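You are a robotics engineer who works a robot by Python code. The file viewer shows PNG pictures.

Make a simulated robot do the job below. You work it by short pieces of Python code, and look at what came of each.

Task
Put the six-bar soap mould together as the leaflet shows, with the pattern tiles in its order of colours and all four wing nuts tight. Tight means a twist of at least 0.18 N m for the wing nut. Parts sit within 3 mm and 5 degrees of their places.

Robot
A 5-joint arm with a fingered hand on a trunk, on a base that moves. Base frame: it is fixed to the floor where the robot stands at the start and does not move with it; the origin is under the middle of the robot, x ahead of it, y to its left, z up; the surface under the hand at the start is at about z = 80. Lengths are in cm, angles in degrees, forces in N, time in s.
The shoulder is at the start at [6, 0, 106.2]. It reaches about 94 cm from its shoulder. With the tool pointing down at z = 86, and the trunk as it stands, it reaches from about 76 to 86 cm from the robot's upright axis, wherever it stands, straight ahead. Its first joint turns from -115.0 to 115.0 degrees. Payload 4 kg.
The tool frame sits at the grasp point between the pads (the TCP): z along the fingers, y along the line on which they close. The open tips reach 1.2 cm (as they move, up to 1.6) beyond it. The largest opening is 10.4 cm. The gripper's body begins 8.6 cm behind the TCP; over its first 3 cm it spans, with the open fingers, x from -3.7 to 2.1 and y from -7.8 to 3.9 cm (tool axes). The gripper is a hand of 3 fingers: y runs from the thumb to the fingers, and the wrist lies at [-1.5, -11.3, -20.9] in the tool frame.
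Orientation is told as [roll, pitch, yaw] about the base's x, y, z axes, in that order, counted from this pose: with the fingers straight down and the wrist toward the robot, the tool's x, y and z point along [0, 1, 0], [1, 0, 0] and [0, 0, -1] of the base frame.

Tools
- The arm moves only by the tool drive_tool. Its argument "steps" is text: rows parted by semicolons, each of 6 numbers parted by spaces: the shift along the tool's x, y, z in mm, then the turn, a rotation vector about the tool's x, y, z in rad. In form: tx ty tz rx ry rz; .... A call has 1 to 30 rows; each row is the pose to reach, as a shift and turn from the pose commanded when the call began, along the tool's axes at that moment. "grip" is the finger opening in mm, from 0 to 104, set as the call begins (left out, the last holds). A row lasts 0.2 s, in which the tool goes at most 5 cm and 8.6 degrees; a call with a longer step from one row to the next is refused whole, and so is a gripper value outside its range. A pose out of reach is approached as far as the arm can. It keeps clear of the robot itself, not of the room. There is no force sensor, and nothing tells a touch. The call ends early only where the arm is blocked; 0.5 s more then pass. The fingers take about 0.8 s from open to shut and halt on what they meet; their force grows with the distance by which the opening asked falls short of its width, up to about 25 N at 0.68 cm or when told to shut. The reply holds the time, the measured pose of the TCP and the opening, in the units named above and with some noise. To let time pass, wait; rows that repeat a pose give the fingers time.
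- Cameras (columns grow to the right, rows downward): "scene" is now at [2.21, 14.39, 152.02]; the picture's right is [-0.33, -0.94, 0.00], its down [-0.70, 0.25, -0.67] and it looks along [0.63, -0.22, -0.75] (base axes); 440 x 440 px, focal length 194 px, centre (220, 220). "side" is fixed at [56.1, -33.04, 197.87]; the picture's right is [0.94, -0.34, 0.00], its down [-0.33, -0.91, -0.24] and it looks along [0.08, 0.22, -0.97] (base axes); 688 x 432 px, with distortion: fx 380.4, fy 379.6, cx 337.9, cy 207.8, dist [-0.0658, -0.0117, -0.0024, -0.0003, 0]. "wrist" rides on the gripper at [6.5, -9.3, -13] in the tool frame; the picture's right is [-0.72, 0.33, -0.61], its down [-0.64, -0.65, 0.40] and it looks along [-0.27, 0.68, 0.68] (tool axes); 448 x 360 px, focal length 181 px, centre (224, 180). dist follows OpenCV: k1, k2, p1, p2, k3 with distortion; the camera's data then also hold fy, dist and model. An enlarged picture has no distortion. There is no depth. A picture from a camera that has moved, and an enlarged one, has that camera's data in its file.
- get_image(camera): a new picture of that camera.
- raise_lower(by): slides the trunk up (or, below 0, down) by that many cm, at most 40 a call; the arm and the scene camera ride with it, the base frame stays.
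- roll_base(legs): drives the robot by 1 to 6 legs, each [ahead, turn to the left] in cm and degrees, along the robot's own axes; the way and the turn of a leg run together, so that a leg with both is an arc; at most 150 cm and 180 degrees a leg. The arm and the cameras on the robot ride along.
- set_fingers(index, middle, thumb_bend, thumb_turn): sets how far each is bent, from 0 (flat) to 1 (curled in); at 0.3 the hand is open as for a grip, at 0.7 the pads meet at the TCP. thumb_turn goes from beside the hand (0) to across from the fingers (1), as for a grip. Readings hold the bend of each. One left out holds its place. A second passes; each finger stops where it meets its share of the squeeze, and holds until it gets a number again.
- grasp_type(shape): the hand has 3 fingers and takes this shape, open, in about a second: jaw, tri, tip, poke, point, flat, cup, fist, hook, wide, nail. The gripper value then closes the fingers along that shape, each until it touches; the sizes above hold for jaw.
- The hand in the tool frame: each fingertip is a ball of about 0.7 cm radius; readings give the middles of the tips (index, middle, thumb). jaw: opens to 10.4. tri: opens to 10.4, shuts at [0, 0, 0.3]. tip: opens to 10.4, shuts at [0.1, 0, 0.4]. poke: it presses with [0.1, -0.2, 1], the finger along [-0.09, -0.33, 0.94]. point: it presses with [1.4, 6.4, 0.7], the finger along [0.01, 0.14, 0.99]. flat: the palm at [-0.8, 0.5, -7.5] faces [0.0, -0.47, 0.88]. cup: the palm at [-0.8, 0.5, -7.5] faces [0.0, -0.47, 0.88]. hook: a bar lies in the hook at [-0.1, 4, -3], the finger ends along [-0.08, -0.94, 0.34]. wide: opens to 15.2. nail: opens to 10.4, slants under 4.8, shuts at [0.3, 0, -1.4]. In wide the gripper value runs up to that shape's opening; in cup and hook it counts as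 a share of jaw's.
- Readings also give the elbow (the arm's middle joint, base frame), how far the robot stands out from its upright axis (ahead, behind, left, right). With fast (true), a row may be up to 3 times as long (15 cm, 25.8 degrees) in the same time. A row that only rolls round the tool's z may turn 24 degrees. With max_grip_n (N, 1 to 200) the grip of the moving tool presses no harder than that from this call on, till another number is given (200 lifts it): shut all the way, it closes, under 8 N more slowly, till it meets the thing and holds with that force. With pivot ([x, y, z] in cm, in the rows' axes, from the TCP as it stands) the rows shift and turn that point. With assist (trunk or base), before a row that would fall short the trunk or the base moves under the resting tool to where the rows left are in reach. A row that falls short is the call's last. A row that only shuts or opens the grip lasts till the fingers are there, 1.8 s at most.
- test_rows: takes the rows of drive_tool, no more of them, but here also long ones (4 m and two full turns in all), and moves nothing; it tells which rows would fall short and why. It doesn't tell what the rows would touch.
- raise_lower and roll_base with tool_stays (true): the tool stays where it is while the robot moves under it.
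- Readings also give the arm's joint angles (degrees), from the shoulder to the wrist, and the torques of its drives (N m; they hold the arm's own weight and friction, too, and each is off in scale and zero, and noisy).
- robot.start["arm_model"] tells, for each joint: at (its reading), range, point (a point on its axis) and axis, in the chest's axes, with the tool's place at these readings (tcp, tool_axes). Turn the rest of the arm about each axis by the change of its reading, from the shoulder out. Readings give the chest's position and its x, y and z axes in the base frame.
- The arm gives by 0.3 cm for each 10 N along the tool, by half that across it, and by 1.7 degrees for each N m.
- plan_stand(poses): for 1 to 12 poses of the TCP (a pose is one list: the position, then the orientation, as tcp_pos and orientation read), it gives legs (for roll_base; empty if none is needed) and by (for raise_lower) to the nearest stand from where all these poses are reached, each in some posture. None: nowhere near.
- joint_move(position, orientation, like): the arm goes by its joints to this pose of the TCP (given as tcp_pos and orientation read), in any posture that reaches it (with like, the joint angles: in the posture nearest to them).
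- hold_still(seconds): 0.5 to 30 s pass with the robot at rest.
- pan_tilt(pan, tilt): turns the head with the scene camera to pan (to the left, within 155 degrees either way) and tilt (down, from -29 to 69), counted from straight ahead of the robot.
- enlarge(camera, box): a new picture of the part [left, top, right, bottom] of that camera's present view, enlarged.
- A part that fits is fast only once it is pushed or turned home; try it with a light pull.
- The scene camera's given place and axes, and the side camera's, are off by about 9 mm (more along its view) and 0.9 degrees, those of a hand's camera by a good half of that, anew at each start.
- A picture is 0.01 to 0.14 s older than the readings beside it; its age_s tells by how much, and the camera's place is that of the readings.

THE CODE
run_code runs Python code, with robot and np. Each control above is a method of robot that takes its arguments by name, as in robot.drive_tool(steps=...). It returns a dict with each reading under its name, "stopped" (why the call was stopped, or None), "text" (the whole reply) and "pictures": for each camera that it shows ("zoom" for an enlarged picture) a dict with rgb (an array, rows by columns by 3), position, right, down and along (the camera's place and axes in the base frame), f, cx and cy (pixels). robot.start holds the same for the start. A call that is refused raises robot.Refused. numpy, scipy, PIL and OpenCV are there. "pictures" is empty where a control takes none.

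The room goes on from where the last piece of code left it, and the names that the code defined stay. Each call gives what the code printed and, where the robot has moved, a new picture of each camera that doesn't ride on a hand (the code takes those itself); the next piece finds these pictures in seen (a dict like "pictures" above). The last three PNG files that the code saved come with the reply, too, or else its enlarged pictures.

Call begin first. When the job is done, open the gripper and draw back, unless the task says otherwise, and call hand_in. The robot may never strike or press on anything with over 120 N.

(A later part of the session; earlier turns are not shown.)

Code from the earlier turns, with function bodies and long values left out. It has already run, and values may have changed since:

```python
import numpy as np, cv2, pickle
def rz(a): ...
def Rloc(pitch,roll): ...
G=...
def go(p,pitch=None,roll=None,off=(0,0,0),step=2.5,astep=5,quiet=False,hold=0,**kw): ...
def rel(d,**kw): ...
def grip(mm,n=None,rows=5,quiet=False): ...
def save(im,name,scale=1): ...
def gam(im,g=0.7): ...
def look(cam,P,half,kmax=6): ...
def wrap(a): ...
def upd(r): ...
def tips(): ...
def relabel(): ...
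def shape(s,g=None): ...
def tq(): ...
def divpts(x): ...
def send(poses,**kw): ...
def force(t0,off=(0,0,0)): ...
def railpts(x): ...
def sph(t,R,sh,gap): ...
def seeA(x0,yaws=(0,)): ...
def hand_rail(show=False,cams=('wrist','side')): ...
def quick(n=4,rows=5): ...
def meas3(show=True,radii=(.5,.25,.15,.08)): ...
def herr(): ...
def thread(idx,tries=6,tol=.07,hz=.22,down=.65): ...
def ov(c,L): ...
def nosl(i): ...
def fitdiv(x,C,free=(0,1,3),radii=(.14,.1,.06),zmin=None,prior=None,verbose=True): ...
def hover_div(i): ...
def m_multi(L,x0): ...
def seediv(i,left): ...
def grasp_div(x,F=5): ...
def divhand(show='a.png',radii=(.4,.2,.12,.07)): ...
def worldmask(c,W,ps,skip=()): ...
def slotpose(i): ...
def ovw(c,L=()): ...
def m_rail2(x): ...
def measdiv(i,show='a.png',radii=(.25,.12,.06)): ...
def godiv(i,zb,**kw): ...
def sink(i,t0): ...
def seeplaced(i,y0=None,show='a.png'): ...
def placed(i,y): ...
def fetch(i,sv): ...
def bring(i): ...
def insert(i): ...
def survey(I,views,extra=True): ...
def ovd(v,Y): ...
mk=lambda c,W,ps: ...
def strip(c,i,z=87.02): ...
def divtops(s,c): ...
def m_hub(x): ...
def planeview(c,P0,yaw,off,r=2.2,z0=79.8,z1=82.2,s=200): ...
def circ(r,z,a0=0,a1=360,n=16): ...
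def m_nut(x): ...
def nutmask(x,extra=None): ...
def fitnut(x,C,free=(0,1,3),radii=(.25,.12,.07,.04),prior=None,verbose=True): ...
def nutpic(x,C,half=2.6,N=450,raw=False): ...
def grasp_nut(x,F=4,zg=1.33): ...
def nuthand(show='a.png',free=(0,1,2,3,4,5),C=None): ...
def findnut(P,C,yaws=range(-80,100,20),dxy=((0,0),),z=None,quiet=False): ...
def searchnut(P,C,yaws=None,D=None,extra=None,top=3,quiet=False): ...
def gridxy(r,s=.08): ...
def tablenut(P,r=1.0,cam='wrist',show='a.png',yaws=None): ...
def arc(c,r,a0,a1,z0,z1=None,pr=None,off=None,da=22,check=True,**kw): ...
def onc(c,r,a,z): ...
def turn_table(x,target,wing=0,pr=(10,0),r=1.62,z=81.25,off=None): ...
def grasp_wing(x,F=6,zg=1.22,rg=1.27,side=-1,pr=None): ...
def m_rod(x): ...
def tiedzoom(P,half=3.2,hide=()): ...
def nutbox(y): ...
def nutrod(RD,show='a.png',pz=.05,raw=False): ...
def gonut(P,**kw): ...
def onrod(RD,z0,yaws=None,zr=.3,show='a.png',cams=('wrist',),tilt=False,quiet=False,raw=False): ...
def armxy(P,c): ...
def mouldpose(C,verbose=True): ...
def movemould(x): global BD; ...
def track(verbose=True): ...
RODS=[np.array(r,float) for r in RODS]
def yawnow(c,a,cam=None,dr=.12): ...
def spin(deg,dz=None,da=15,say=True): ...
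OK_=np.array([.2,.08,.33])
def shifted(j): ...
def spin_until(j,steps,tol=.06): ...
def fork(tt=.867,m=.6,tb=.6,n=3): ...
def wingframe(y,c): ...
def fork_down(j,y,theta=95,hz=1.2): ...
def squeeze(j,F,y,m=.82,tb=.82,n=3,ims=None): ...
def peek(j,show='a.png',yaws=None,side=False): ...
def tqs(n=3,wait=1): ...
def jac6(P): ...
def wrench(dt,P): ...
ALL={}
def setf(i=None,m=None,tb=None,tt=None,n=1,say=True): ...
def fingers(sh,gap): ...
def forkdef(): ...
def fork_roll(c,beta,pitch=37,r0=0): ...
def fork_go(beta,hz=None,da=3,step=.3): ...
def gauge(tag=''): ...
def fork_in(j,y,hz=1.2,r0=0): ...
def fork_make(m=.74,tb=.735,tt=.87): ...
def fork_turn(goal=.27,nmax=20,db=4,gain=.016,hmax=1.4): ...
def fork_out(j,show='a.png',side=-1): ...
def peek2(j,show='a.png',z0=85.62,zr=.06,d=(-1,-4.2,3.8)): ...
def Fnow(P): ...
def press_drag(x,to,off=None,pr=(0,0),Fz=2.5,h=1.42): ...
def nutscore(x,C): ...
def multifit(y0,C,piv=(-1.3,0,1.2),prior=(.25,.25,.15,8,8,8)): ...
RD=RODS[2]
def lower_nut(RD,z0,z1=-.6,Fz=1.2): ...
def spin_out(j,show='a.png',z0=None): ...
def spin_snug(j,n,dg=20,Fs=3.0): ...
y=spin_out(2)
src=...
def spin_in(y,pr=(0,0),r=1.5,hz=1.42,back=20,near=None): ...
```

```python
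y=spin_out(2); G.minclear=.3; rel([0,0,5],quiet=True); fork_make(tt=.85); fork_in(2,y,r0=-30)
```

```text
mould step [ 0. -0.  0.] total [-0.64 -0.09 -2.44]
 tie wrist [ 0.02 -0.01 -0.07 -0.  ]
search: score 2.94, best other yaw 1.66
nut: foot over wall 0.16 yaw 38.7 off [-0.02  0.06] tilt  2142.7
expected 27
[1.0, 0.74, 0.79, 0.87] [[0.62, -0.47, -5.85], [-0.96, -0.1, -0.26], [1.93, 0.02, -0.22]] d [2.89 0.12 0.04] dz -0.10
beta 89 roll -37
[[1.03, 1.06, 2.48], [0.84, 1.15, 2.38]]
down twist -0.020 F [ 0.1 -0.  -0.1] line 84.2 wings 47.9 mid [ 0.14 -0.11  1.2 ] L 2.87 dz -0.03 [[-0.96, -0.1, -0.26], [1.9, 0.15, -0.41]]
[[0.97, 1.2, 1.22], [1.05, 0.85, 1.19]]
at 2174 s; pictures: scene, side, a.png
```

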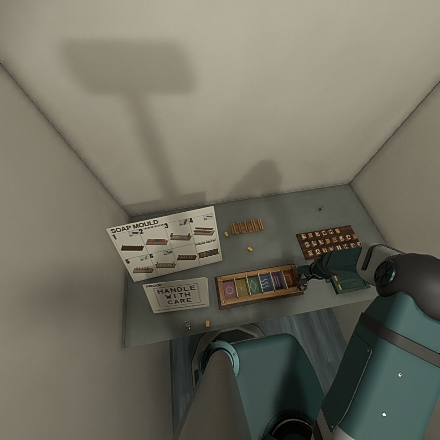

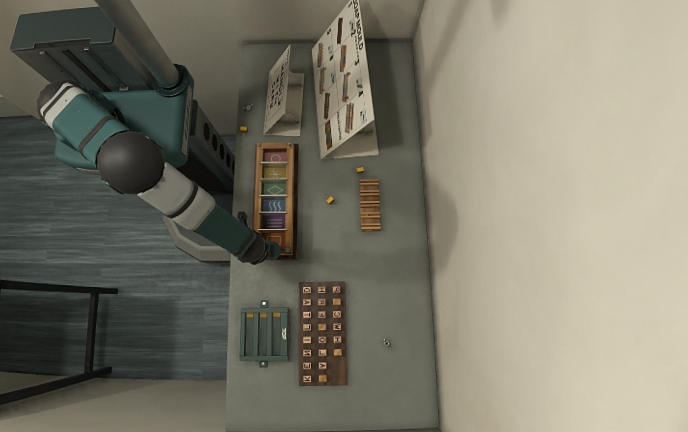

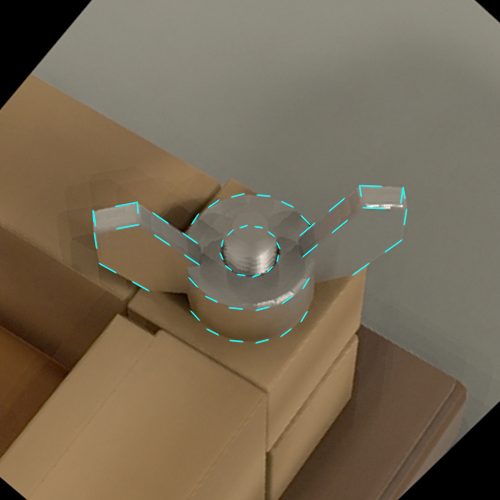

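```python
fork_turn(.27,16,db=5); print(G.dc,shifted(2)); save(gam(look('scene',G.c+[0,0,1.5],7)['rgb'],.6),'a.png')
```

```text
start twist 0.000 F [-0.  -0.2 -0. ] line 81.6 wings 45.3 mid [ 0.14 -0.06  1.14] L 2.87 dz -0.11 [[-0.96, -0.1, -0.26], [1.88, 0.3, -0.42]]
83.7 twist 0.021 F [ 0.6 -0.4  0.3] line 76.4 wings 40.6 mid [ 0.19 -0.06  1.31] L 2.90 dz -0.06 [[-0.96, -0.1, -0.26], [1.91, 0.28, -0.47]]
78.7 twist 0.032 F [ 1.  -0.6 -0.3] line 75.0 wings 38.0 mid [-0.02 -0.05  1.43] L 2.82 dz 0.01 [[-0.98, -0.17, -0.34], [1.83, 0.03, -0.5]]
73.7 twist 0.005 F [ 0.7 -1.4  0.2] line 66.1 wings 27.1 mid [ 0.06 -0.2   1.45] L 2.70 dz 0.39 [[-1.03, -0.12, -0.27], [1.64, -0.01, -0.84]]
68.7 twist 0.037 F [ 0.5 -0.3  0.7] line 64.6 wings 28.8 mid [ 0.08 -0.09  1.53] L 2.90 dz 0.44 [[-0.99, -0.08, -0.39], [1.9, -0.11, -0.91]]
63.7 twist 0.070 F [-1.2 -0.1 -1.2] line 57.4 wings 20.5 mid [-0.05 -0.15  1.47] L 2.83 dz 0.43 [[-1.06, -0.13, -0.25], [1.74, -0.07, -0.83]]
58.7 twist 0.061 F [ 0.6 -0.4 -1.4] line 52.4 wings 14.4 mid [-0.01 -0.12  1.37] L 2.76 dz 0.43 [[-0.99, -0.12, -0.26], [1.74, -0.07, -0.83]]
53.7 twist 0.084 F [-0.8  0.5 -2.8] line 47.3 wings 9.4 mid [-0.01 -0.17  1.35] L 2.77 dz 0.30 [[-1.0, -0.2, -0.36], [1.74, -0.07, -0.83]]
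48.7 twist 0.102 F [-1.   1.3 -3.5] line 42.3 wings 4.4 mid [-0.02 -0.18  1.33] L 2.77 dz 0.30 [[-1.0, -0.2, -0.36], [1.74, -0.07, -0.83]]
43.7 twist 0.107 F [-0.   0.5 -3.5] line 40.0 wings 2.3 mid [-0.06 -0.11  1.32] L 2.78 dz 0.32 [[-1.0, -0.2, -0.36], [1.77, -0.19, -0.77]]
38.7 twist 0.035 F [ 0.3 -0.9 -0.7] line 37.9 wings 1.6 mid [-0.19 -0.03  1.16] L 2.87 dz 0.47 [[-1.07, -0.09, -0.32], [1.8, -0.27, -0.77]]
33.7 twist 0.030 F [ 0.3 -0.8 -0.6] line 33.0 wings -1.9 mid [-0.1  -0.09  1.25] L 2.97 dz 0.97 [[-1.11, 0.06, -0.13], [1.86, -0.43, -0.98]]
28.7 twist 0.017 F [ 0.8 -0.7 -1.2] line 21.7 wings -16.0 mid [-0.12 -0.09  1.61] L 2.78 dz 0.91 [[-1.08, -0.17, -0.28], [1.67, -0.4, -1.25]]
23.7 twist 0.031 F [ 0.7  0.  -1.8] line 19.8 wings -20.2 mid [-0.16 -0.19  1.54] L 2.64 dz 1.09 [[-1.06, 0.07, -0.24], [1.57, -0.38, -1.26]]
18.7 twist 0.095 F [ 2.2  1.1 -1.3] line 14.8 wings -20.4 mid [-0.09 -0.09  1.56] L 2.94 dz 1.05 [[-0.98, -0.16, -0.25], [1.95, -0.56, -1.26]]
13.7 twist 0.129 F [ 1.3  1.8 -1.5] line 11.1 wings -23.6 mid [-0.15 -0.05  1.58] L 2.99 dz 1.21 [[-0.98, -0.16, -0.25], [2.0, -0.71, -1.34]]
8.7 twist 0.115 F [ 1.6  0.3 -2.1] line 6.3 wings -28.5 mid [-0.15 -0.09  1.66] L 2.98 dz 1.21 [[-0.98, -0.16, -0.25], [2.0, -0.71, -1.34]]
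[-0.1   0.01 -0.26] [ 0.25 -0.12]
at 2218 s; pictures: scene, side, a.png
```

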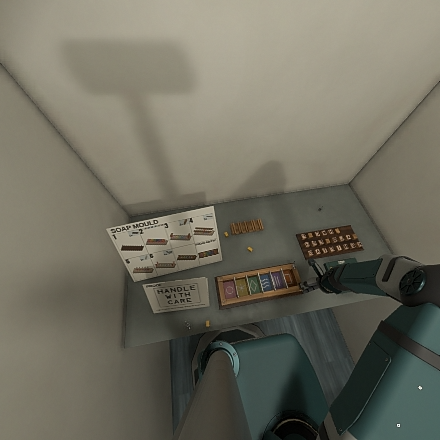

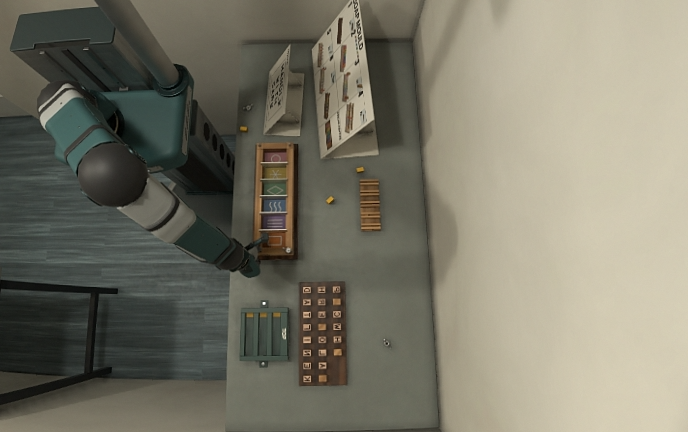

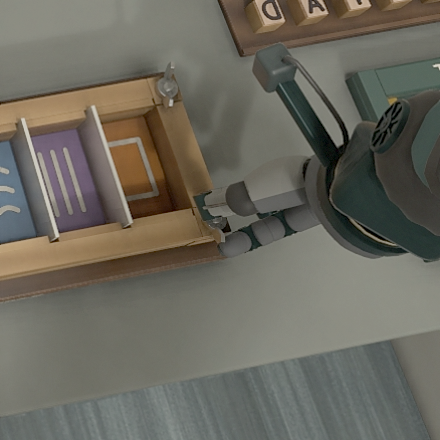

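```python
src='''
def fork_out(j):
    T_=tips()[1:]-G.c; d=T_[1]-T_[0]; b=G.beta+wrap(np.degrees(np.arctan2(d[1],d[0]))-G.beta)+12; b0=G.beta; dc=G.dc.copy(); n=5
    for k in range(1,n+1): G.dc=dc*(1-k/n); fork_go(b0+(b-b0)*k/n)
    gauge('free'); rel([0,0,3],step=.7,quiet=True); rel([0,0,4],quiet=True); G.minclear=.3
'''
open('lib68.py','w').write(src); exec(src)
fork_out(2); print(G.r['bend'],G.r['fingertips']); 
P=tips()[2]; a=look('scene',P,5); b=look('wrist',P,5); 
go(RODS[2]+[0,0,8],0,0,quiet=True,astep=7); setf(1.0,.5,.35,.85,say=False); y=peek2(2,show='b.png')
save(np.hstack([gam(a['rgb'],.6)[40:400],gam(b['rgb'],.6)]),'a.png')
```

```text
free twist 0.017 F [ 0.4  0.1 -1.5] line 8.0 wings -25.2 mid [-0.05 -0.24  1.85] L 3.10 dz 1.02 [[-1.09, -0.24, -0.22], [1.95, -0.34, -1.41]]
[1.0, 0.74, 0.93, 0.87] [[0.62, -0.47, -5.85], [-0.96, -0.14, -0.33], [1.69, -0.29, -1.5]]
mould step [ 0.11 -0.08  0.51] total [-0.53 -0.17 -1.93]
 tie wrist [ 0.01 -0.08 -0.06  0.  ]
search: score 2.96, best other yaw 1.29
nut: foot over wall 0.04 yaw -14.3 off [-0.01 -0.01] tilt  2230.0
at 2230 s; pictures: scene, side, b.png, a.png
```

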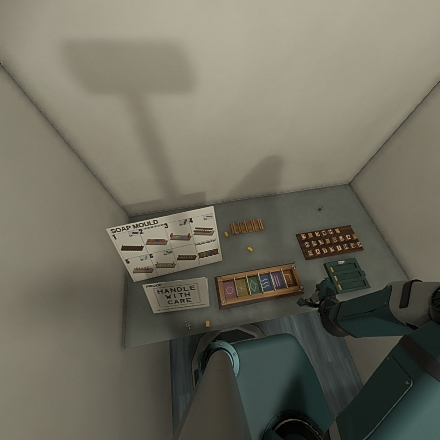

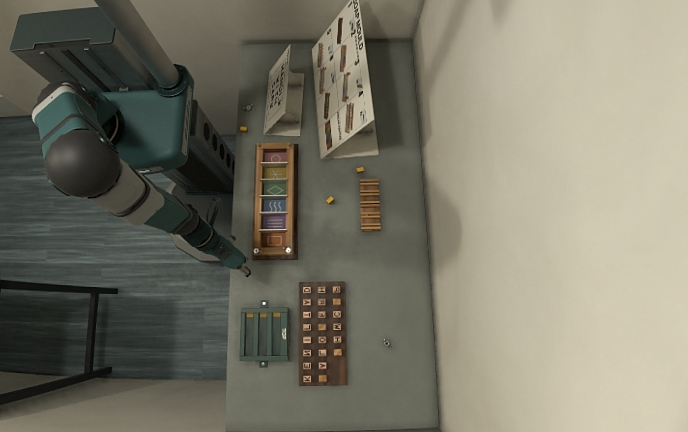

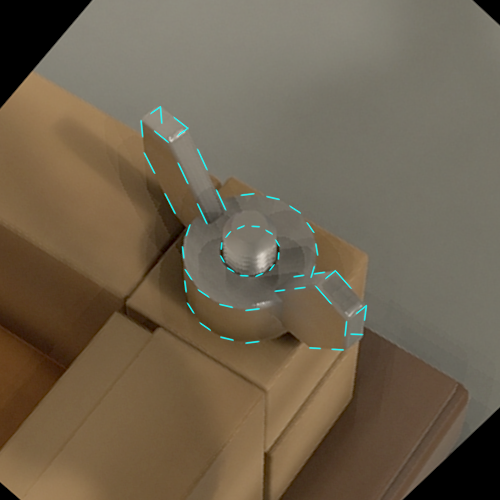

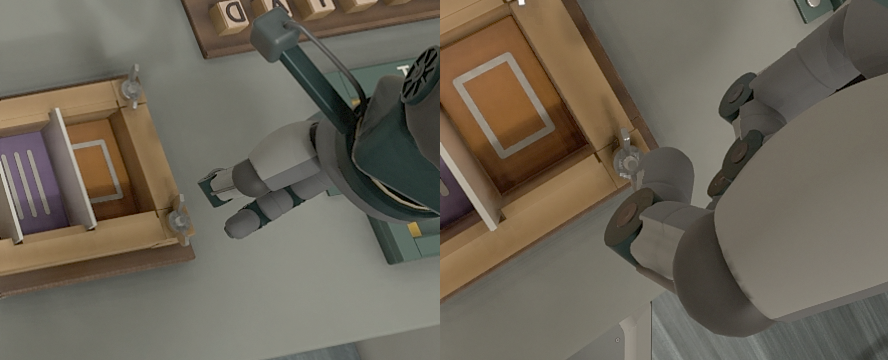

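```python
rel([0,0,5],quiet=True); fork_make(m=.748,tb=.695,tt=.86); fork_in(2,y,r0=40); fork_turn(.27,12,db=4); print(G.dc,shifted(2)); save(gam(look('scene',G.c+[0,0,1.5],7)['rgb'],.6),'a.png')
```

```text
[1.0, 0.74, 0.73, 0.88] [[0.62, -0.47, -5.85], [-1.13, 0.01, -0.37], [1.61, -0.35, -0.22]] d [ 2.74 -0.36  0.15] dz 0.10
beta 38 roll 19
[[0.93, 1.05, 2.51], [0.77, 1.13, 2.6]]
down twist 0.036 F [-0.4  1.4  0.2] line 42.1 wings 4.9 mid [-0.02  0.14  1.41] L 2.81 dz 0.02 [[-1.03, -0.06, -0.59], [1.72, -0.54, -0.25]]
[[0.83, 1.04, 1.4], [0.72, 1.3, 1.42]]
start twist -0.001 F [ 0.5 -0.4 -1.1] line 36.9 wings 0.3 mid [-0.2   0.29  1.35] L 2.85 dz 0.03 [[-1.11, -0.25, -0.43], [1.72, -0.54, -0.25]]
33.6 twist 0.040 F [-0.4  1.6 -0.4] line 32.1 wings -7.0 mid [-0.14  0.17  1.36] L 2.70 dz -0.07 [[-0.96, -0.36, -0.38], [1.72, -0.55, -0.15]]
29.6 twist 0.055 F [ 0.8  1.8 -0.8] line 27.8 wings -10.8 mid [-0.02  0.09  1.24] L 2.72 dz 0.01 [[-0.98, -0.14, -0.32], [1.73, -0.37, -0.16]]
25.6 twist 0.010 F [ 0.4  0.6 -0.7] line 26.1 wings -10.9 mid [-0.12  0.26  1.29] L 2.83 dz 0.15 [[-1.08, -0.19, -0.12], [1.72, -0.6, 0.0]]
21.6 twist 0.035 F [-1.   1.9 -0.9] line 24.7 wings -13.0 mid [0.03 0.09 1.28] L 2.78 dz 0.29 [[-0.95, -0.01, -0.24], [1.78, -0.6, -0.16]]
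17.6 twist 0.025 F [-0.6  1.7  0. ] line 23.9 wings -9.2 mid [0.19 0.18 1.54] L 3.11 dz 0.61 [[-1.01, -0.03, -0.21], [2.01, -0.99, -0.24]]
13.6 twist 0.029 F [-0.4  1.1 -0.6] line 20.3 wings -11.5 mid [0.04 0.37 1.27] L 3.22 dz 0.79 [[-1.09, 0.02, -0.03], [2.03, -1.1, -0.18]]
9.6 twist 0.011 F [-0.2  0.5 -0.9] line 18.5 wings -14.9 mid [0.05 0.38 1.48] L 3.09 dz 0.83 [[-1.01, -0.07, -0.11], [1.95, -1.27, -0.24]]
5.6 twist 0.036 F [-0.   2.3 -1.4] line 15.6 wings -18.1 mid [0.22 0.27 1.74] L 3.06 dz 0.60 [[-0.94, -0.31, -0.27], [1.98, -1.41, -0.19]]
1.6 twist 0.030 F [-0.2  2.3 -2.5] line 13.0 wings -15.7 mid [0.43 0.23 1.89] L 3.54 dz 0.90 [[-1.13, -0.3, -0.33], [2.22, -1.76, -0.35]]
-2.4 twist 0.010 F [-0.6  0.5 -1.1] line 11.9 wings -17.5 mid [0.35 0.36 1.53] L 3.46 dz 1.04 [[-1.02, -0.11, -0.27], [2.19, -1.77, -0.32]]
-6.4 twist -0.021 F [-0.6  0.  -1.7] line 8.3 wings -20.1 mid [0.39 0.29 1.71] L 3.56 dz 1.13 [[-1.13, -0.12, -0.35], [2.16, -1.89, -0.43]]
-10.4 twist 0.004 F [ 0.3  1.5 -2.4] line 5.6 wings -23.7 mid [0.4  0.34 1.63] L 3.47 dz 1.36 [[-1.03, -0.06, -0.15], [2.15, -1.99, -0.4]]
[ 0.04 -0.22 -0.17] [0.25 0.19]
at 2298 s; pictures: scene, side, a.png
```

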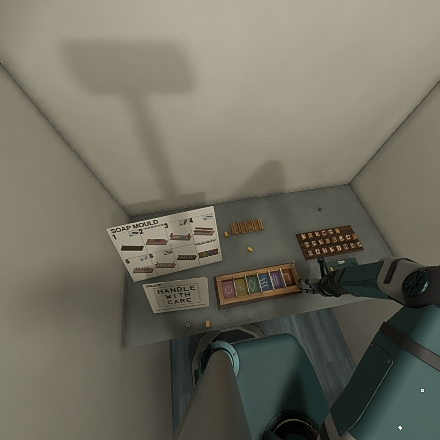

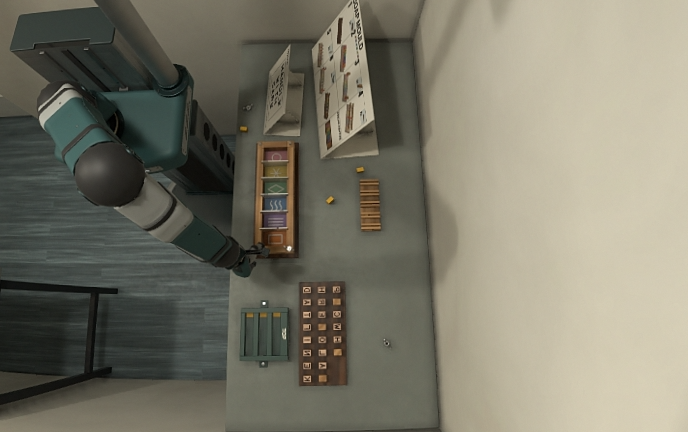

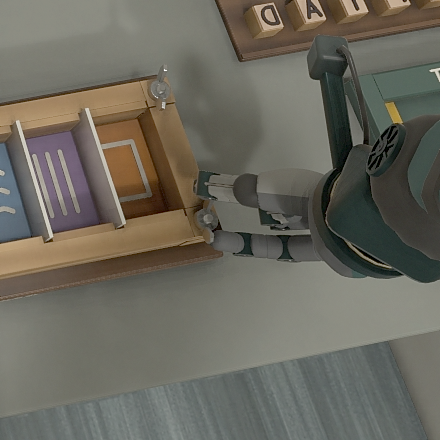

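```python
print(G.r['text'][:600]); print(np.round(tqs()-G.t0,3))
fork_out(2); print(G.r['bend'],G.r['fingertips'],np.round(tqs()-G.t0,3))
print(ALL['send'][0],ALL['send'][1])
go(RODS[2]+[0,0,8],0,0,quiet=True,astep=7); shape('tip',100); y=peek2(2)
```

```text
time_s: 2298.1
tcp_pos: [38.56, -13.0, 86.45]
orientation: [-0.1, 37.0, -127.4]
finger_gap: 4.24
shape: fingers
bend: [1.0, 0.74, 0.54, 0.86]
fingertips: [[0.62, -0.47, -5.85], [-1.03, -0.06, -0.15], [2.15, -1.99, -0.4]]
joint angles: [-46.5, 55.9, 0.0, 111.7, 0.0, 12.5, 64.5]
joint torques: [-1.44, -14.28, -0.27, -2.97, 0.01, 0.1, -0.06]
elbow: [30.21, -4.68, 143.89]
joints allow a turn about the tool's z of: [0.0, 0.0]
trunk travel left (down, up): [-79.3, 19.7]
robot x, y, heading: [18.41, 27.49, -109.3]
stands out: [40.2, 28.6, 40.6, 32.6]
chest position: [18.24, 27.73, 127.98]
chest axes:
[-0.87  1.4   1.23  0.2  -0.05]
free twist -0.024 F [-0.3 -0.8 -0.9] line 28.5 wings -0.9 mid [0.19 0.68 1.85] L 3.46 dz 1.30 [[-1.04, -0.09, -0.32], [2.14, -1.96, -0.54]]
[1.0, 0.74, 0.54, 0.88] [[0.62, -0.47, -5.85], [-1.04, -0.09, -0.32], [2.14, -1.96, -0.54]] [ 0.31  1.24 -1.06 -0.13 -0.03]
29 def send(poses,**kw):
    for i in range(0,len(poses),30):
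        ch=poses[i:i+30]
        r=upd(robot.drive_tool(steps=rowsof(ch),**kw))
        G.cmd=ch[-1]; p,R=toolpose()
        bad=np.linalg.norm(p-G.cmd[0])>1.0 or np.degrees(Rot.from_matrix(R@G.cmd[1].T).magnitude())>3
        if r.get('stopped') or bad or 'short' in r['text']:
            print([l for l in r['text'].split('\n') if ':' not in l[:26] or 'short' in l or 'stop' in l]); report('FELL SHORT'); sync(); raise RuntimeError('fell short')
    return r

mould step [0.24 0.19 0.04] total [-0.29  0.02 -1.89]
 tie wrist [-0.03 -0.08  0.01  0.13]
search: score 0.98, best other yaw 0.69
nut: foot over wall -0.06 yaw -16.4 off [0.05 0.1 ] tilt  2316.4
at 2316 s; pictures: scene, side, a.png
```

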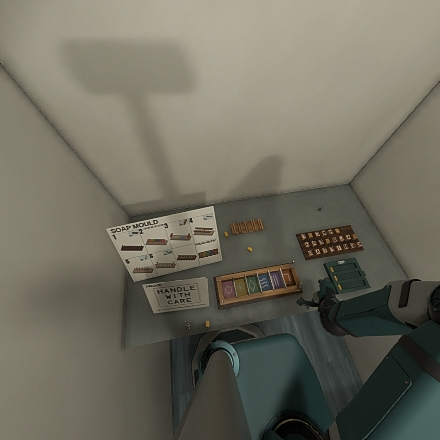

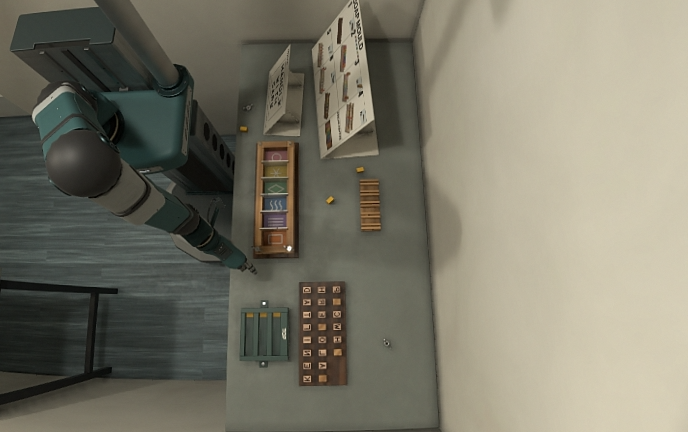

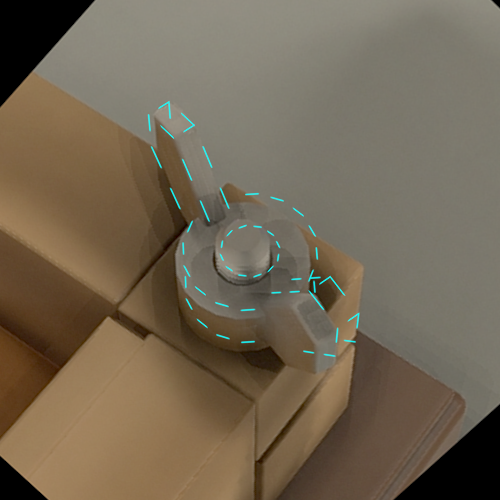

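```python
src='''
def thumbtest(P=(62,4),n=7):
    F=np.array(G.r['fingertips']); off=F[2]; P=np.array([P[0],P[1],80.]); G.minclear=-1
    go(P+[0,0,6],37,0,off,quiet=True,astep=7); go(P+[0,0,2],37,0,off,quiet=True); relabel(); go(P+[0,0,1.4],37,0,off,quiet=True); G.t0=tqs(); z=1.4
    for k in range(n):
        z-=.2; go(P+[0,0,z],37,0,off,quiet=True); f=Fnow(P); print('%.1f'%z,'tip z %.2f'%(tips()[2,2]-80),np.round(f,1),G.r['bend'][2:],G.r['fingertips'][2])
        if f[2]<-9: break
    go(P+[0,0,3],37,0,off,quiet=True,step=.7); send([G.cmd]*5); print('free',G.r['bend'],G.r['fingertips'][2]); rel([0,0,4],quiet=True); G.minclear=.3
'''
open('lib69.py','w').write(src); exec(src)
go(RODS[2]+[0,0,8],0,0,quiet=True); go([60,4,95],0,0,quiet=True); fork_make(m=.85,tb=.70,tt=.85); thumbtest(n=9)
```

```text
[1.0, 0.85, 0.77, 0.87] [[0.55, -0.5, -5.8], [-1.01, -1.26, -2.69], [1.79, -0.37, -0.1]] d [2.8  0.89 2.59] dz -2.60
1.2 tip z 1.27 [-0.  0. -0.] [0.76, 0.87] [1.8, -0.43, -0.14]
1.0 tip z 1.08 [ 0.1 -0.  -0. ] [0.76, 0.87] [1.83, -0.41, -0.11]
0.8 tip z 0.84 [0.1 0.1 0. ] [0.75, 0.87] [1.85, -0.33, -0.19]
0.6 tip z 0.74 [ 0.3 -0.  -1.6] [0.72, 0.87] [1.82, -0.4, -0.12]
0.4 tip z 0.97 [ 0.5 -0.8 -7.2] [0.69, 0.87] [1.77, -0.47, -0.41]
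0.2 tip z 0.78 [  2.8  -1.  -12.1] [0.71, 0.86] [1.88, -0.07, -0.38]
free [1.0, 0.85, 0.77, 0.87] [1.91, -0.34, -0.05]
at 2359 s; pictures: scene, side
```

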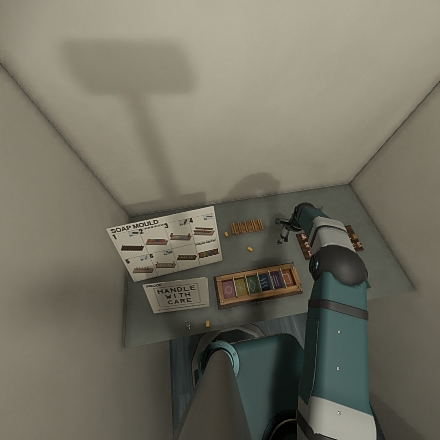

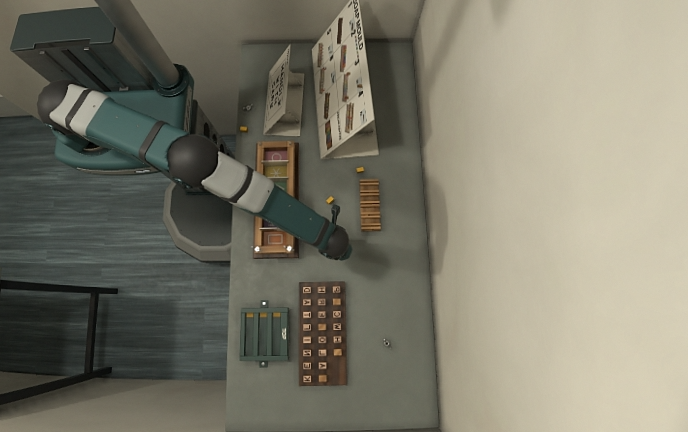

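```python
go([60,4,92],0,0,quiet=True,astep=7); shape('tip'); grip(16,6,rows=6); shape('poke'); fork_make(m=.85,tb=.70,tt=.85); thumbtest(n=9)
```

```text
grip 1.7 [0.64, 0.93, 0.64, 1.0] [[-0.06, 1.53, 0.43], [-0.9, -0.38, -4.75], [0.03, -1.6, 0.28]]
[1.0, 0.85, 0.77, 0.87] [[0.58, -0.55, -5.84], [-1.01, -1.32, -2.81], [1.89, -0.31, -0.11]] d [2.9  1.01 2.7 ] dz -2.76
1.2 tip z 1.18 [ 0.1 -0.  -0.1] [0.76, 0.87] [1.81, -0.3, -0.09]
1.0 tip z 1.06 [ 0.1 -0.  -0. ] [0.76, 0.87] [1.81, -0.3, -0.09]
0.8 tip z 0.89 [ 0.  -0.  -0.2] [0.75, 0.87] [1.83, -0.29, -0.12]
0.6 tip z 1.03 [-0.1  0.  -0.5] [0.69, 0.86] [1.87, -0.72, -0.26]
0.4 tip z 0.99 [ 0.  -1.  -6.1] [0.69, 0.87] [1.77, -0.62, -0.32]
0.2 tip z 0.83 [-0.1 -0.4 -9.2] [0.69, 0.87] [1.79, -0.6, -0.13]
free [1.0, 0.85, 0.77, 0.87] [1.86, -0.2, -0.26]
at 2406 s; pictures: scene, side
```

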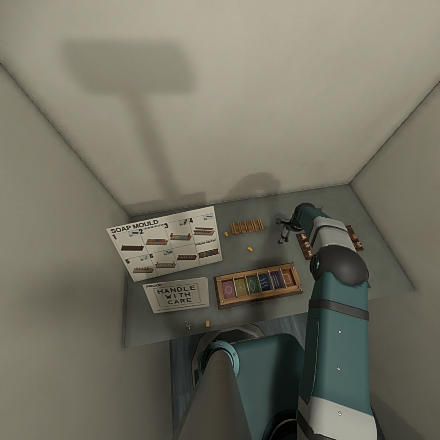

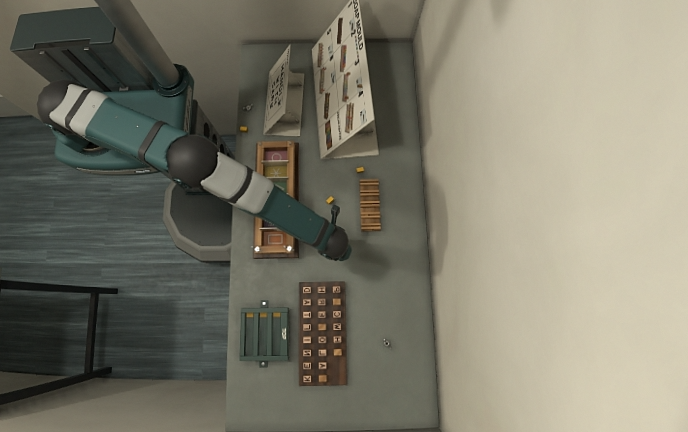

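```python
src='''
def refresh(): upd(robot.set_fingers(middle=G.fk[0],thumb_bend=G.fk[1],thumb_turn=G.fk[2]))
def fork_make(m=.74,tb=.70,tt=.85):
    send([G.cmd],max_grip_n=200); G.fk=(m,tb,tt)
    if G.r['shape']!='fingers' or G.r['bend'][0]<.97: setf(.5,.5,.35,tt,say=False); setf(1.0,.5,.35,tt,n=2,say=False)
    setf(None,.62,.62,tt,n=2,say=False); setf(None,m,tb,tt,say=False); send([G.cmd]*14); forkdef(); print(G.r['bend'],G.r['fingertips'],'d',np.round(G.d,2),'dz %.2f'%(Rloc(37,0)@G.d)[2])
def fork_turn(goal=.27,nmax=20,db=4,gain=.016,hmax=1.4,re=True):
    F,T=gauge('start')
    for k in range(nmax):
        f=np.hypot(*F[:2]); G.hist.append((G.beta,T)); T_=tips()[1:]-G.c
        if len(G.hist)>1 and min(T,G.hist[-2][1]+.03)>=goal: print('reached'); return True
        if np.hypot(*T_.mean(0)[:2])>.85 or T_[:,2].max()>1.95: print('slipping'); return False
        G.dc[:2]-=F[:2]*gain; H=T_[:,2]; G.dc[2]-=np.clip(min(H.max()-hmax,H.min()-1.0)*.4,-.07,.07)
        fork_go(G.beta-(db if f<2.8 else db/2 if f<3.8 else 0))
        if re: refresh()
        F,T=gauge('%.1f'%G.beta)
        if np.abs(G.dc).max()>1.2: print('dc large',G.dc); break
    return False
'''
open('lib70.py','w').write(src); exec(src)
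go([56,2,94],0,0,quiet=True,astep=7); go(RODS[2]+[0,0,8],0,0,quiet=True); setf(1.0,.5,.35,.85,n=2,say=False); y=peek2(2,zr=.12)
```

```text
mould step [-0.    0.29  0.02] total [-0.3   0.31 -1.87]
 tie wrist [-0.04  0.06  0.01  0.01]
search: score 2.24, best other yaw 1.20
nut: foot over wall 0.04 yaw -22.6 off [-0.02  0.  ] tilt  2413.8
at 2414 s; pictures: scene, side, a.png
```

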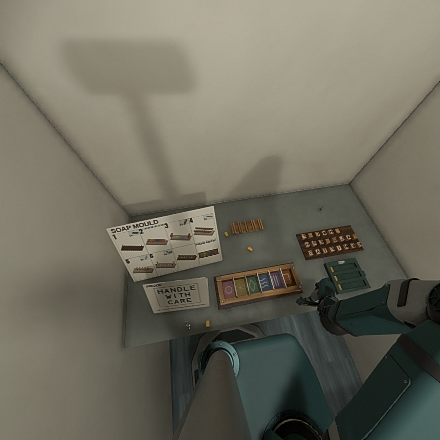

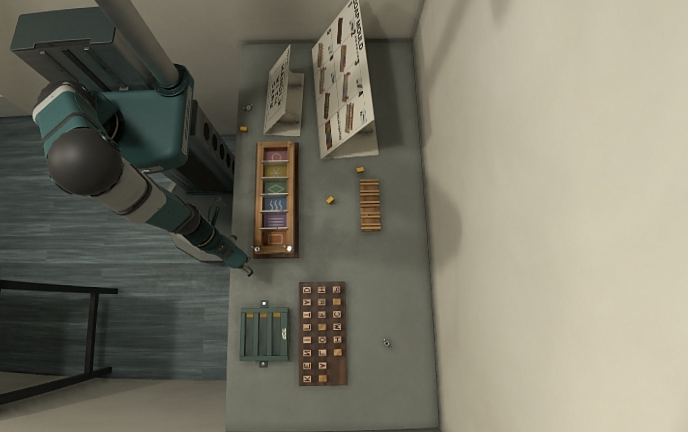

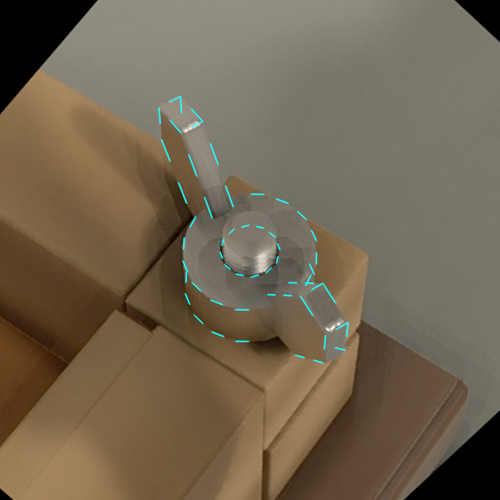

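```python
rel([0,0,5],quiet=True); fork_make(m=.74,tb=.70,tt=.845); fork_in(2,y,r0=40); fork_turn(.27,7,db=4); print(G.dc,shifted(2)); save(gam(look('scene',G.c+[0,0,1.5],7)['rgb'],.6),'a.png')
```

```text
[1.0, 0.74, 0.77, 0.86] [[0.58, -0.55, -5.84], [-1.07, -0.09, -0.46], [2.0, -0.45, -0.03]] d [ 3.07 -0.36  0.43] dz -0.13
beta 24 roll 34
[[1.07, 1.17, 2.54], [1.05, 1.12, 2.41]]
down twist 0.009 F [-0.1  0.1  0.2] line 24.6 wings -8.4 mid [ 0.11 -0.06  1.06] L 3.12 dz -0.12 [[-1.07, -0.09, -0.46], [2.0, -0.45, -0.03]]
[[0.94, 1.16, 1.12], [1.18, 1.13, 1.0]]
start twist 0.003 F [-0.   0.1  0.2] line 24.6 wings -8.4 mid [ 0.11 -0.06  1.06] L 3.12 dz -0.12 [[-1.07, -0.09, -0.46], [2.0, -0.45, -0.03]]
20.4 twist -0.002 F [-0.1 -0.  -0.1] line 23.0 wings -10.9 mid [ 0.03 -0.    1.17] L 3.04 dz -0.07 [[-1.07, -0.09, -0.46], [1.9, -0.58, 0.0]]
16.4 twist 0.059 F [-0.2  0.8 -1. ] line 14.9 wings -20.2 mid [-0.14 -0.01  1.4 ] L 2.96 dz 0.20 [[-1.1, -0.23, -0.21], [1.83, -0.69, -0.11]]
12.4 twist 0.006 F [ 0.1 -0.  -0.5] line 10.2 wings -21.4 mid [-0.05  0.01  1.31] L 3.24 dz 0.25 [[-1.18, -0.09, -0.27], [2.03, -0.58, -0.21]]
8.4 twist 0.118 F [-0.2  0.1 -1.8] line 0.7 wings -33.6 mid [ 0.04 -0.06  1.32] L 3.01 dz 0.13 [[-1.0, -0.12, -0.27], [2.01, -0.28, -0.31]]
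4.4 twist 0.050 F [ 0.5  1.3 -0.3] line 16.2 wings -17.4 mid [0.1  0.34 1.51] L 3.07 dz 0.31 [[-0.96, -0.08, -0.41], [1.89, -1.18, 0.03]]
0.4 twist 0.027 F [-0.3 -0.1 -0.5] line 4.5 wings -27.8 mid [0.03 0.2  1.26] L 3.18 dz 0.04 [[-1.1, -0.05, -0.35], [1.99, -0.68, 0.08]]
-3.6 twist 0.079 F [-0.4  3.2 -0.8] line 8.9 wings -23.2 mid [0.11 0.38 1.32] L 3.20 dz 0.33 [[-1.09, -0.1, -0.18], [1.87, -1.27, 0.29]]
[ 0.   -0.03  0.07] [0.11 0.08]
at 2466 s; pictures: scene, side, a.png
```

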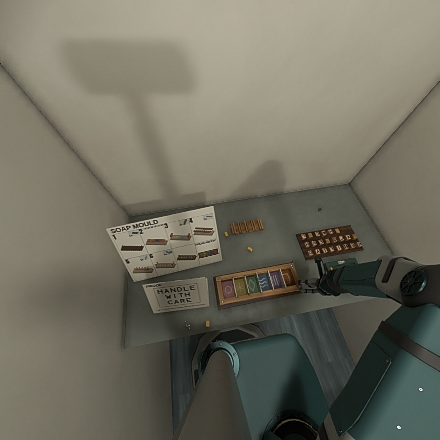

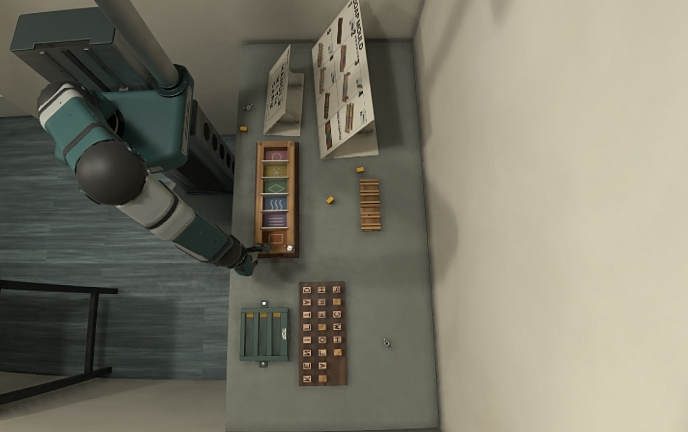

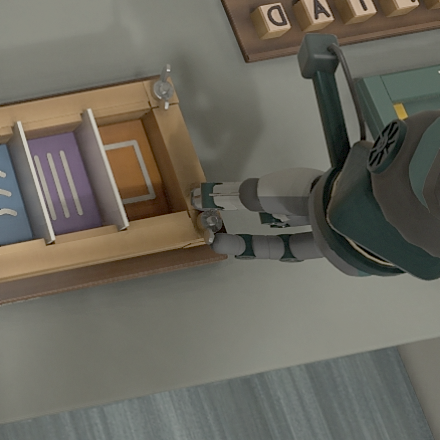

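```python
src='''
def watch(n=12):
    for k in range(n):
        send([G.cmd]); F,T,M=wrench(tq()-G.t0,G.c+[0,0,1.3]); print(G.r['time_s'],'T %.2f'%T,np.round(F,1),G.r['bend'][1:],G.r['fingertips'][1:])
'''
open('lib71.py','w').write(src); exec(src)
watch(14)
```

```text
2466.4 T 0.05 [1.7 0.5 0.3] [0.75, 0.71, 0.86] [[-0.96, -0.06, -0.56], [1.91, -0.8, 0.08]]
2466.7 T 0.13 [ 1.3  1.6 -3.9] [0.74, 0.75, 0.86] [[-0.98, -0.16, -0.43], [1.87, -0.61, 0.17]]
2467.0 T 0.12 [ 0.7  2.6 -2.5] [0.75, 0.73, 0.86] [[-0.93, -0.27, -0.35], [1.93, -0.72, 0.07]]
2467.3 T 0.19 [ 0.8  3.3 -2. ] [0.75, 0.74, 0.86] [[-0.93, -0.27, -0.35], [1.93, -0.72, 0.07]]
2467.6 T 0.17 [ 0.7  3.3 -2.2] [0.75, 0.74, 0.86] [[-0.93, -0.27, -0.35], [1.93, -0.72, 0.07]]
2467.9 T 0.18 [ 0.7  3.4 -2. ] [0.75, 0.75, 0.86] [[-0.93, -0.27, -0.35], [1.93, -0.72, 0.07]]
2468.2 T 0.19 [ 0.9  3.5 -2.4] [0.75, 0.75, 0.86] [[-0.93, -0.27, -0.35], [1.93, -0.72, 0.07]]
2468.5 T 0.18 [ 0.8  3.5 -1.9] [0.75, 0.75, 0.86] [[-0.93, -0.27, -0.35], [1.93, -0.72, 0.07]]
2468.8 T 0.16 [ 0.8  3.5 -2. ] [0.75, 0.75, 0.86] [[-0.93, -0.27, -0.35], [1.93, -0.72, 0.07]]
2469.1 T 0.17 [ 0.8  3.3 -2.1] [0.75, 0.75, 0.86] [[-0.93, -0.27, -0.35], [1.93, -0.72, 0.07]]
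2469.4 T 0.17 [ 1.   3.5 -2.1] [0.75, 0.75, 0.86] [[-0.93, -0.27, -0.35], [1.93, -0.72, 0.07]]
2469.7 T 0.17 [ 1.   3.4 -2.2] [0.75, 0.75, 0.86] [[-0.93, -0.27, -0.35], [1.93, -0.72, 0.07]]
2470.0 T 0.16 [ 0.9  3.3 -2.5] [0.75, 0.75, 0.86] [[-0.93, -0.27, -0.35], [1.93, -0.72, 0.07]]
2470.3 T 0.18 [ 0.8  3.3 -2.6] [0.75, 0.75, 0.86] [[-0.93, -0.27, -0.35], [1.93, -0.72, 0.07]]
at 2470 s; pictures: scene, side
```

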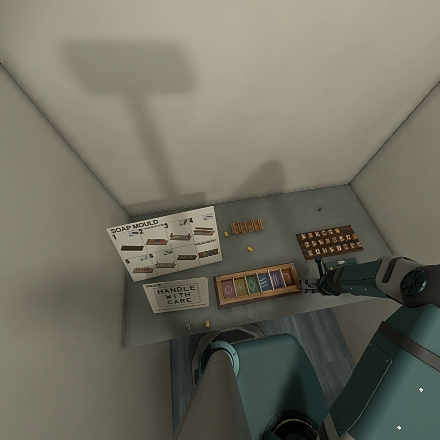

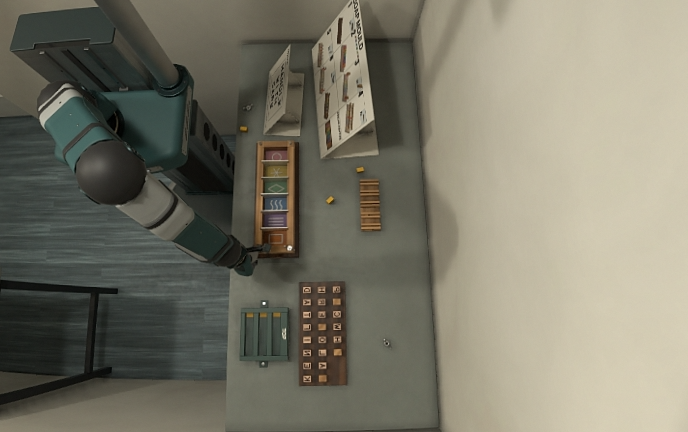

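```python
fork_turn(.27,9,db=4,re=False); print(G.dc,shifted(2)); save(gam(look('scene',G.c+[0,0,1.5],7)['rgb'],.6),'a.png')
```

```text
start twist 0.179 F [ 0.9  3.4 -2.2] line -1.3 wings -36.8 mid [0.06 0.05 1.44] L 2.92 dz -0.06 [[-0.93, -0.27, -0.35], [1.93, -0.72, 0.07]]
-5.6 twist 0.184 F [ 2.   2.2 -2.8] line -1.2 wings -37.0 mid [-0.    0.09  1.35] L 2.90 dz -0.06 [[-0.93, -0.27, -0.35], [1.89, -0.79, 0.11]]
-7.6 twist 0.195 F [ 0.1  2.4 -3. ] line -3.4 wings -39.3 mid [-0.03  0.02  1.37] L 2.90 dz -0.06 [[-0.93, -0.27, -0.35], [1.89, -0.79, 0.11]]
-11.6 twist 0.193 F [ 2.3  2.  -4. ] line -7.6 wings -43.4 mid [-0.02  0.09  1.31] L 2.90 dz -0.06 [[-0.93, -0.27, -0.35], [1.89, -0.79, 0.11]]
-13.6 twist 0.166 F [ 2.2 -0.3 -2.8] line -7.0 wings -43.0 mid [0.01 0.02 1.43] L 2.89 dz 0.05 [[-0.93, -0.27, -0.35], [1.85, -0.94, 0.09]]
-17.6 twist 0.046 F [-0.5 -0.1 -1.6] line -9.0 wings -41.7 mid [-0.03  0.18  1.27] L 3.14 dz 0.03 [[-1.04, -0.08, -0.36], [1.94, -0.9, 0.2]]
-21.6 twist 0.033 F [ 0.3  1.6 -2.1] line -6.3 wings -32.9 mid [0.35 0.23 1.52] L 3.81 dz 0.55 [[-1.13, -0.11, -0.34], [2.31, -1.74, 0.2]]
-25.6 twist 0.053 F [ 1.1  2.  -1.3] line -9.0 wings -36.2 mid [0.31 0.09 1.61] L 3.73 dz 0.45 [[-1.02, -0.13, -0.44], [2.31, -1.74, 0.2]]
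-29.6 twist 0.030 F [-0.6  0.5 -1.6] line -12.7 wings -38.5 mid [0.41 0.28 1.48] L 3.91 dz 0.88 [[-1.17, -0.06, -0.27], [2.31, -2.01, 0.08]]
-33.6 twist 0.031 F [ 0.3  1.  -1.8] line -13.8 wings -39.8 mid [0.5  0.17 1.57] L 3.88 dz 0.94 [[-1.05, -0.09, -0.33], [2.32, -2.2, 0.07]]
[-0.12 -0.25 -0.06] [ 0.34 -0.1 ]
at 2495 s; pictures: scene, side, a.png
```

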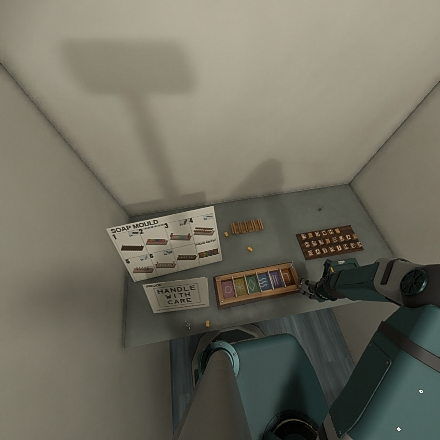

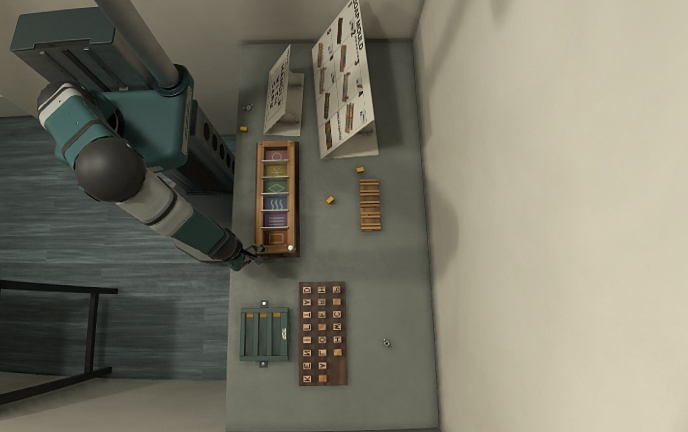

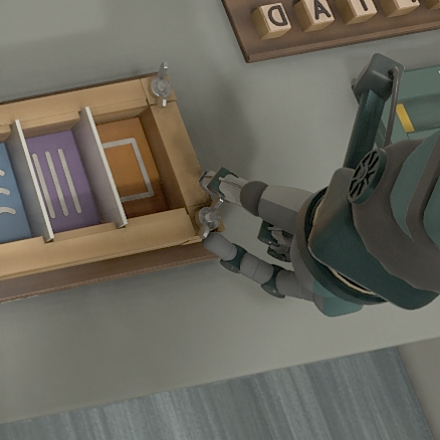

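```python
src='''
def firm(nmax=8):
    refresh(); last=None
    for k in range(nmax):
        send([G.cmd]*3); a=np.array(G.r['fingertips'])
        if last is not None and abs(a-last).max()<.03: break
        last=a
def fork_turn(goal=.27,nmax=20,db=4,gain=.018,hmax=1.4):
    F,T=gauge('start'); Tp=T
    for k in range(nmax):
        f=np.hypot(*F[:2]); G.hist.append((G.beta,T)); T_=tips()[1:]-G.c
        if len(G.hist)>1 and min(T,G.hist[-2][1]+.03)>=goal: print('reached'); return True
        if np.hypot(*T_.mean(0)[:2])>.85 or T_[:,2].max()>1.95: print('slipping'); return False
        G.dc[:2]-=F[:2]*gain; H=T_[:,2]; G.dc[2]-=np.clip(min(H.max()-hmax,H.min()-1.0)*.4,-.07,.07)
        fork_go(G.beta-(db if f<2.2 else db/2 if f<3.2 else 0)); F,T=gauge('%.1f'%G.beta)
        if T<.6*Tp-.01 or (T<.06 and G.r['fingertips'][2][1]<G.OF[1]+G.d[1]/2-.45): firm(); F,T=gauge('   firm')
        Tp=T
        if np.abs(G.dc).max()>1.2: print('dc large',G.dc); break
    return False
'''
open('lib72.py','w').write(src); exec(src)
d=shifted(2); G.c[:2]+=d; G.dc[:]=0
fork_go(-20); fork_go(-8); fork_go(2,1.25); gauge('free'); firm(); gauge('firm'); G.t0=tqs(5)
fork_turn(.27,12); print(G.dc,shifted(2)-d); save(gam(look('scene',G.c+[0,0,1.5],7)['rgb'],.6),'a.png')
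```

```text
free twist 0.011 F [-0.1  0.2 -0.3] line 21.1 wings -5.3 mid [0.4  0.65 1.68] L 3.83 dz 0.88 [[-1.0, -0.07, -0.29], [2.35, -2.09, 0.13]]
firm twist 0.008 F [-0.1  0.3 -0.4] line 13.1 wings -23.3 mid [-0.03  0.44  1.33] L 2.86 dz 0.37 [[-1.0, -0.07, -0.29], [1.67, -1.12, 0.03]]
start twist -0.006 F [0.  0.  0.1] line 13.1 wings -23.3 mid [-0.03  0.44  1.33] L 2.86 dz 0.37 [[-1.0, -0.07, -0.29], [1.67, -1.12, 0.03]]
-2.0 twist -0.011 F [-0.1 -0.   0.1] line 9.3 wings -27.2 mid [0.02 0.35 1.3 ] L 2.86 dz 0.37 [[-1.0, -0.07, -0.29], [1.67, -1.12, 0.03]]
   firm twist 0.003 F [ 0.   0.1 -0.1] line 13.0 wings -26.0 mid [-0.1   0.43  1.45] L 2.70 dz 0.57 [[-1.0, -0.07, -0.29], [1.45, -1.32, -0.06]]
-6.0 twist 0.007 F [ 0.2  0.2 -0.7] line 9.0 wings -30.0 mid [-0.15  0.43  1.41] L 2.70 dz 0.56 [[-1.0, -0.07, -0.29], [1.45, -1.32, -0.06]]
   firm twist 0.012 F [-0.2  0.2 -0.3] line 10.1 wings -28.9 mid [-0.14  0.41  1.42] L 2.70 dz 0.55 [[-1.0, -0.07, -0.29], [1.43, -1.35, -0.02]]
-10.0 twist 0.007 F [-0.2  0.2 -0.2] line 6.1 wings -30.6 mid [0.03 0.39 1.31] L 2.85 dz 0.67 [[-1.0, -0.07, -0.29], [1.56, -1.47, -0.07]]
   firm twist 0.090 F [-2.8 -4.2 -1.5] line -8.0 wings -43.2 mid [0.02 0.3  0.88] L 2.95 dz -0.09 [[-1.08, -0.1, -0.32], [1.81, -0.52, 0.11]]
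-10.0 twist 0.091 F [-2.3 -3.1 -0.8] line -11.7 wings -46.1 mid [0.26 0.34 0.83] L 3.01 dz -0.18 [[-0.97, -0.15, -0.27], [2.01, -0.37, 0.13]]
-10.0 twist 0.132 F [ 2.  -2.5  0.8] line -10.6 wings -45.3 mid [0.18 0.34 1.03] L 2.99 dz -0.10 [[-0.96, -0.11, -0.32], [1.99, -0.43, 0.03]]
-12.0 twist 0.177 F [ 1.3 -2.4  0.7] line -12.2 wings -46.0 mid [0.1 0.3 1.1] L 3.05 dz 0.01 [[-1.02, -0.02, -0.26], [1.99, -0.43, 0.03]]
-14.0 twist 0.181 F [-0.9 -0.2  0.9] line -13.8 wings -47.7 mid [0.11 0.32 1.14] L 3.05 dz 0.01 [[-1.02, -0.02, -0.26], [1.99, -0.43, 0.03]]
-18.0 twist 0.179 F [ 2.2 -1.   1.1] line -18.2 wings -52.5 mid [0.15 0.3  1.24] L 3.02 dz 0.13 [[-0.99, 0.04, -0.16], [1.99, -0.43, 0.03]]
-20.0 twist 0.206 F [-1.7  1.   1.6] line -20.7 wings -55.1 mid [0.09 0.34 1.24] L 3.01 dz 0.23 [[-1.0, 0.07, -0.1], [1.97, -0.45, -0.02]]
-24.0 twist 0.192 F [ 1.4 -2.3  1.3] line -24.5 wings -58.9 mid [0.13 0.3  1.25] L 3.01 dz 0.23 [[-1.0, 0.07, -0.1], [1.97, -0.45, -0.02]]
-26.0 twist 0.189 F [ 1.4 -2.4  0.9] line -24.1 wings -58.8 mid [0.09 0.34 1.21] L 2.99 dz 0.18 [[-1.0, 0.07, -0.1], [1.93, -0.52, 0.11]]
-28.0 twist 0.214 F [-1.6  0.5  1.7] line -23.3 wings -57.5 mid [0.04 0.31 1.3 ] L 3.02 dz 0.25 [[-1.0, 0.23, -0.14], [1.93, -0.52, 0.11]]
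[-0.01  0.3   0.29] [-0.01  0.09]
at 2556 s; pictures: scene, side, a.png
```

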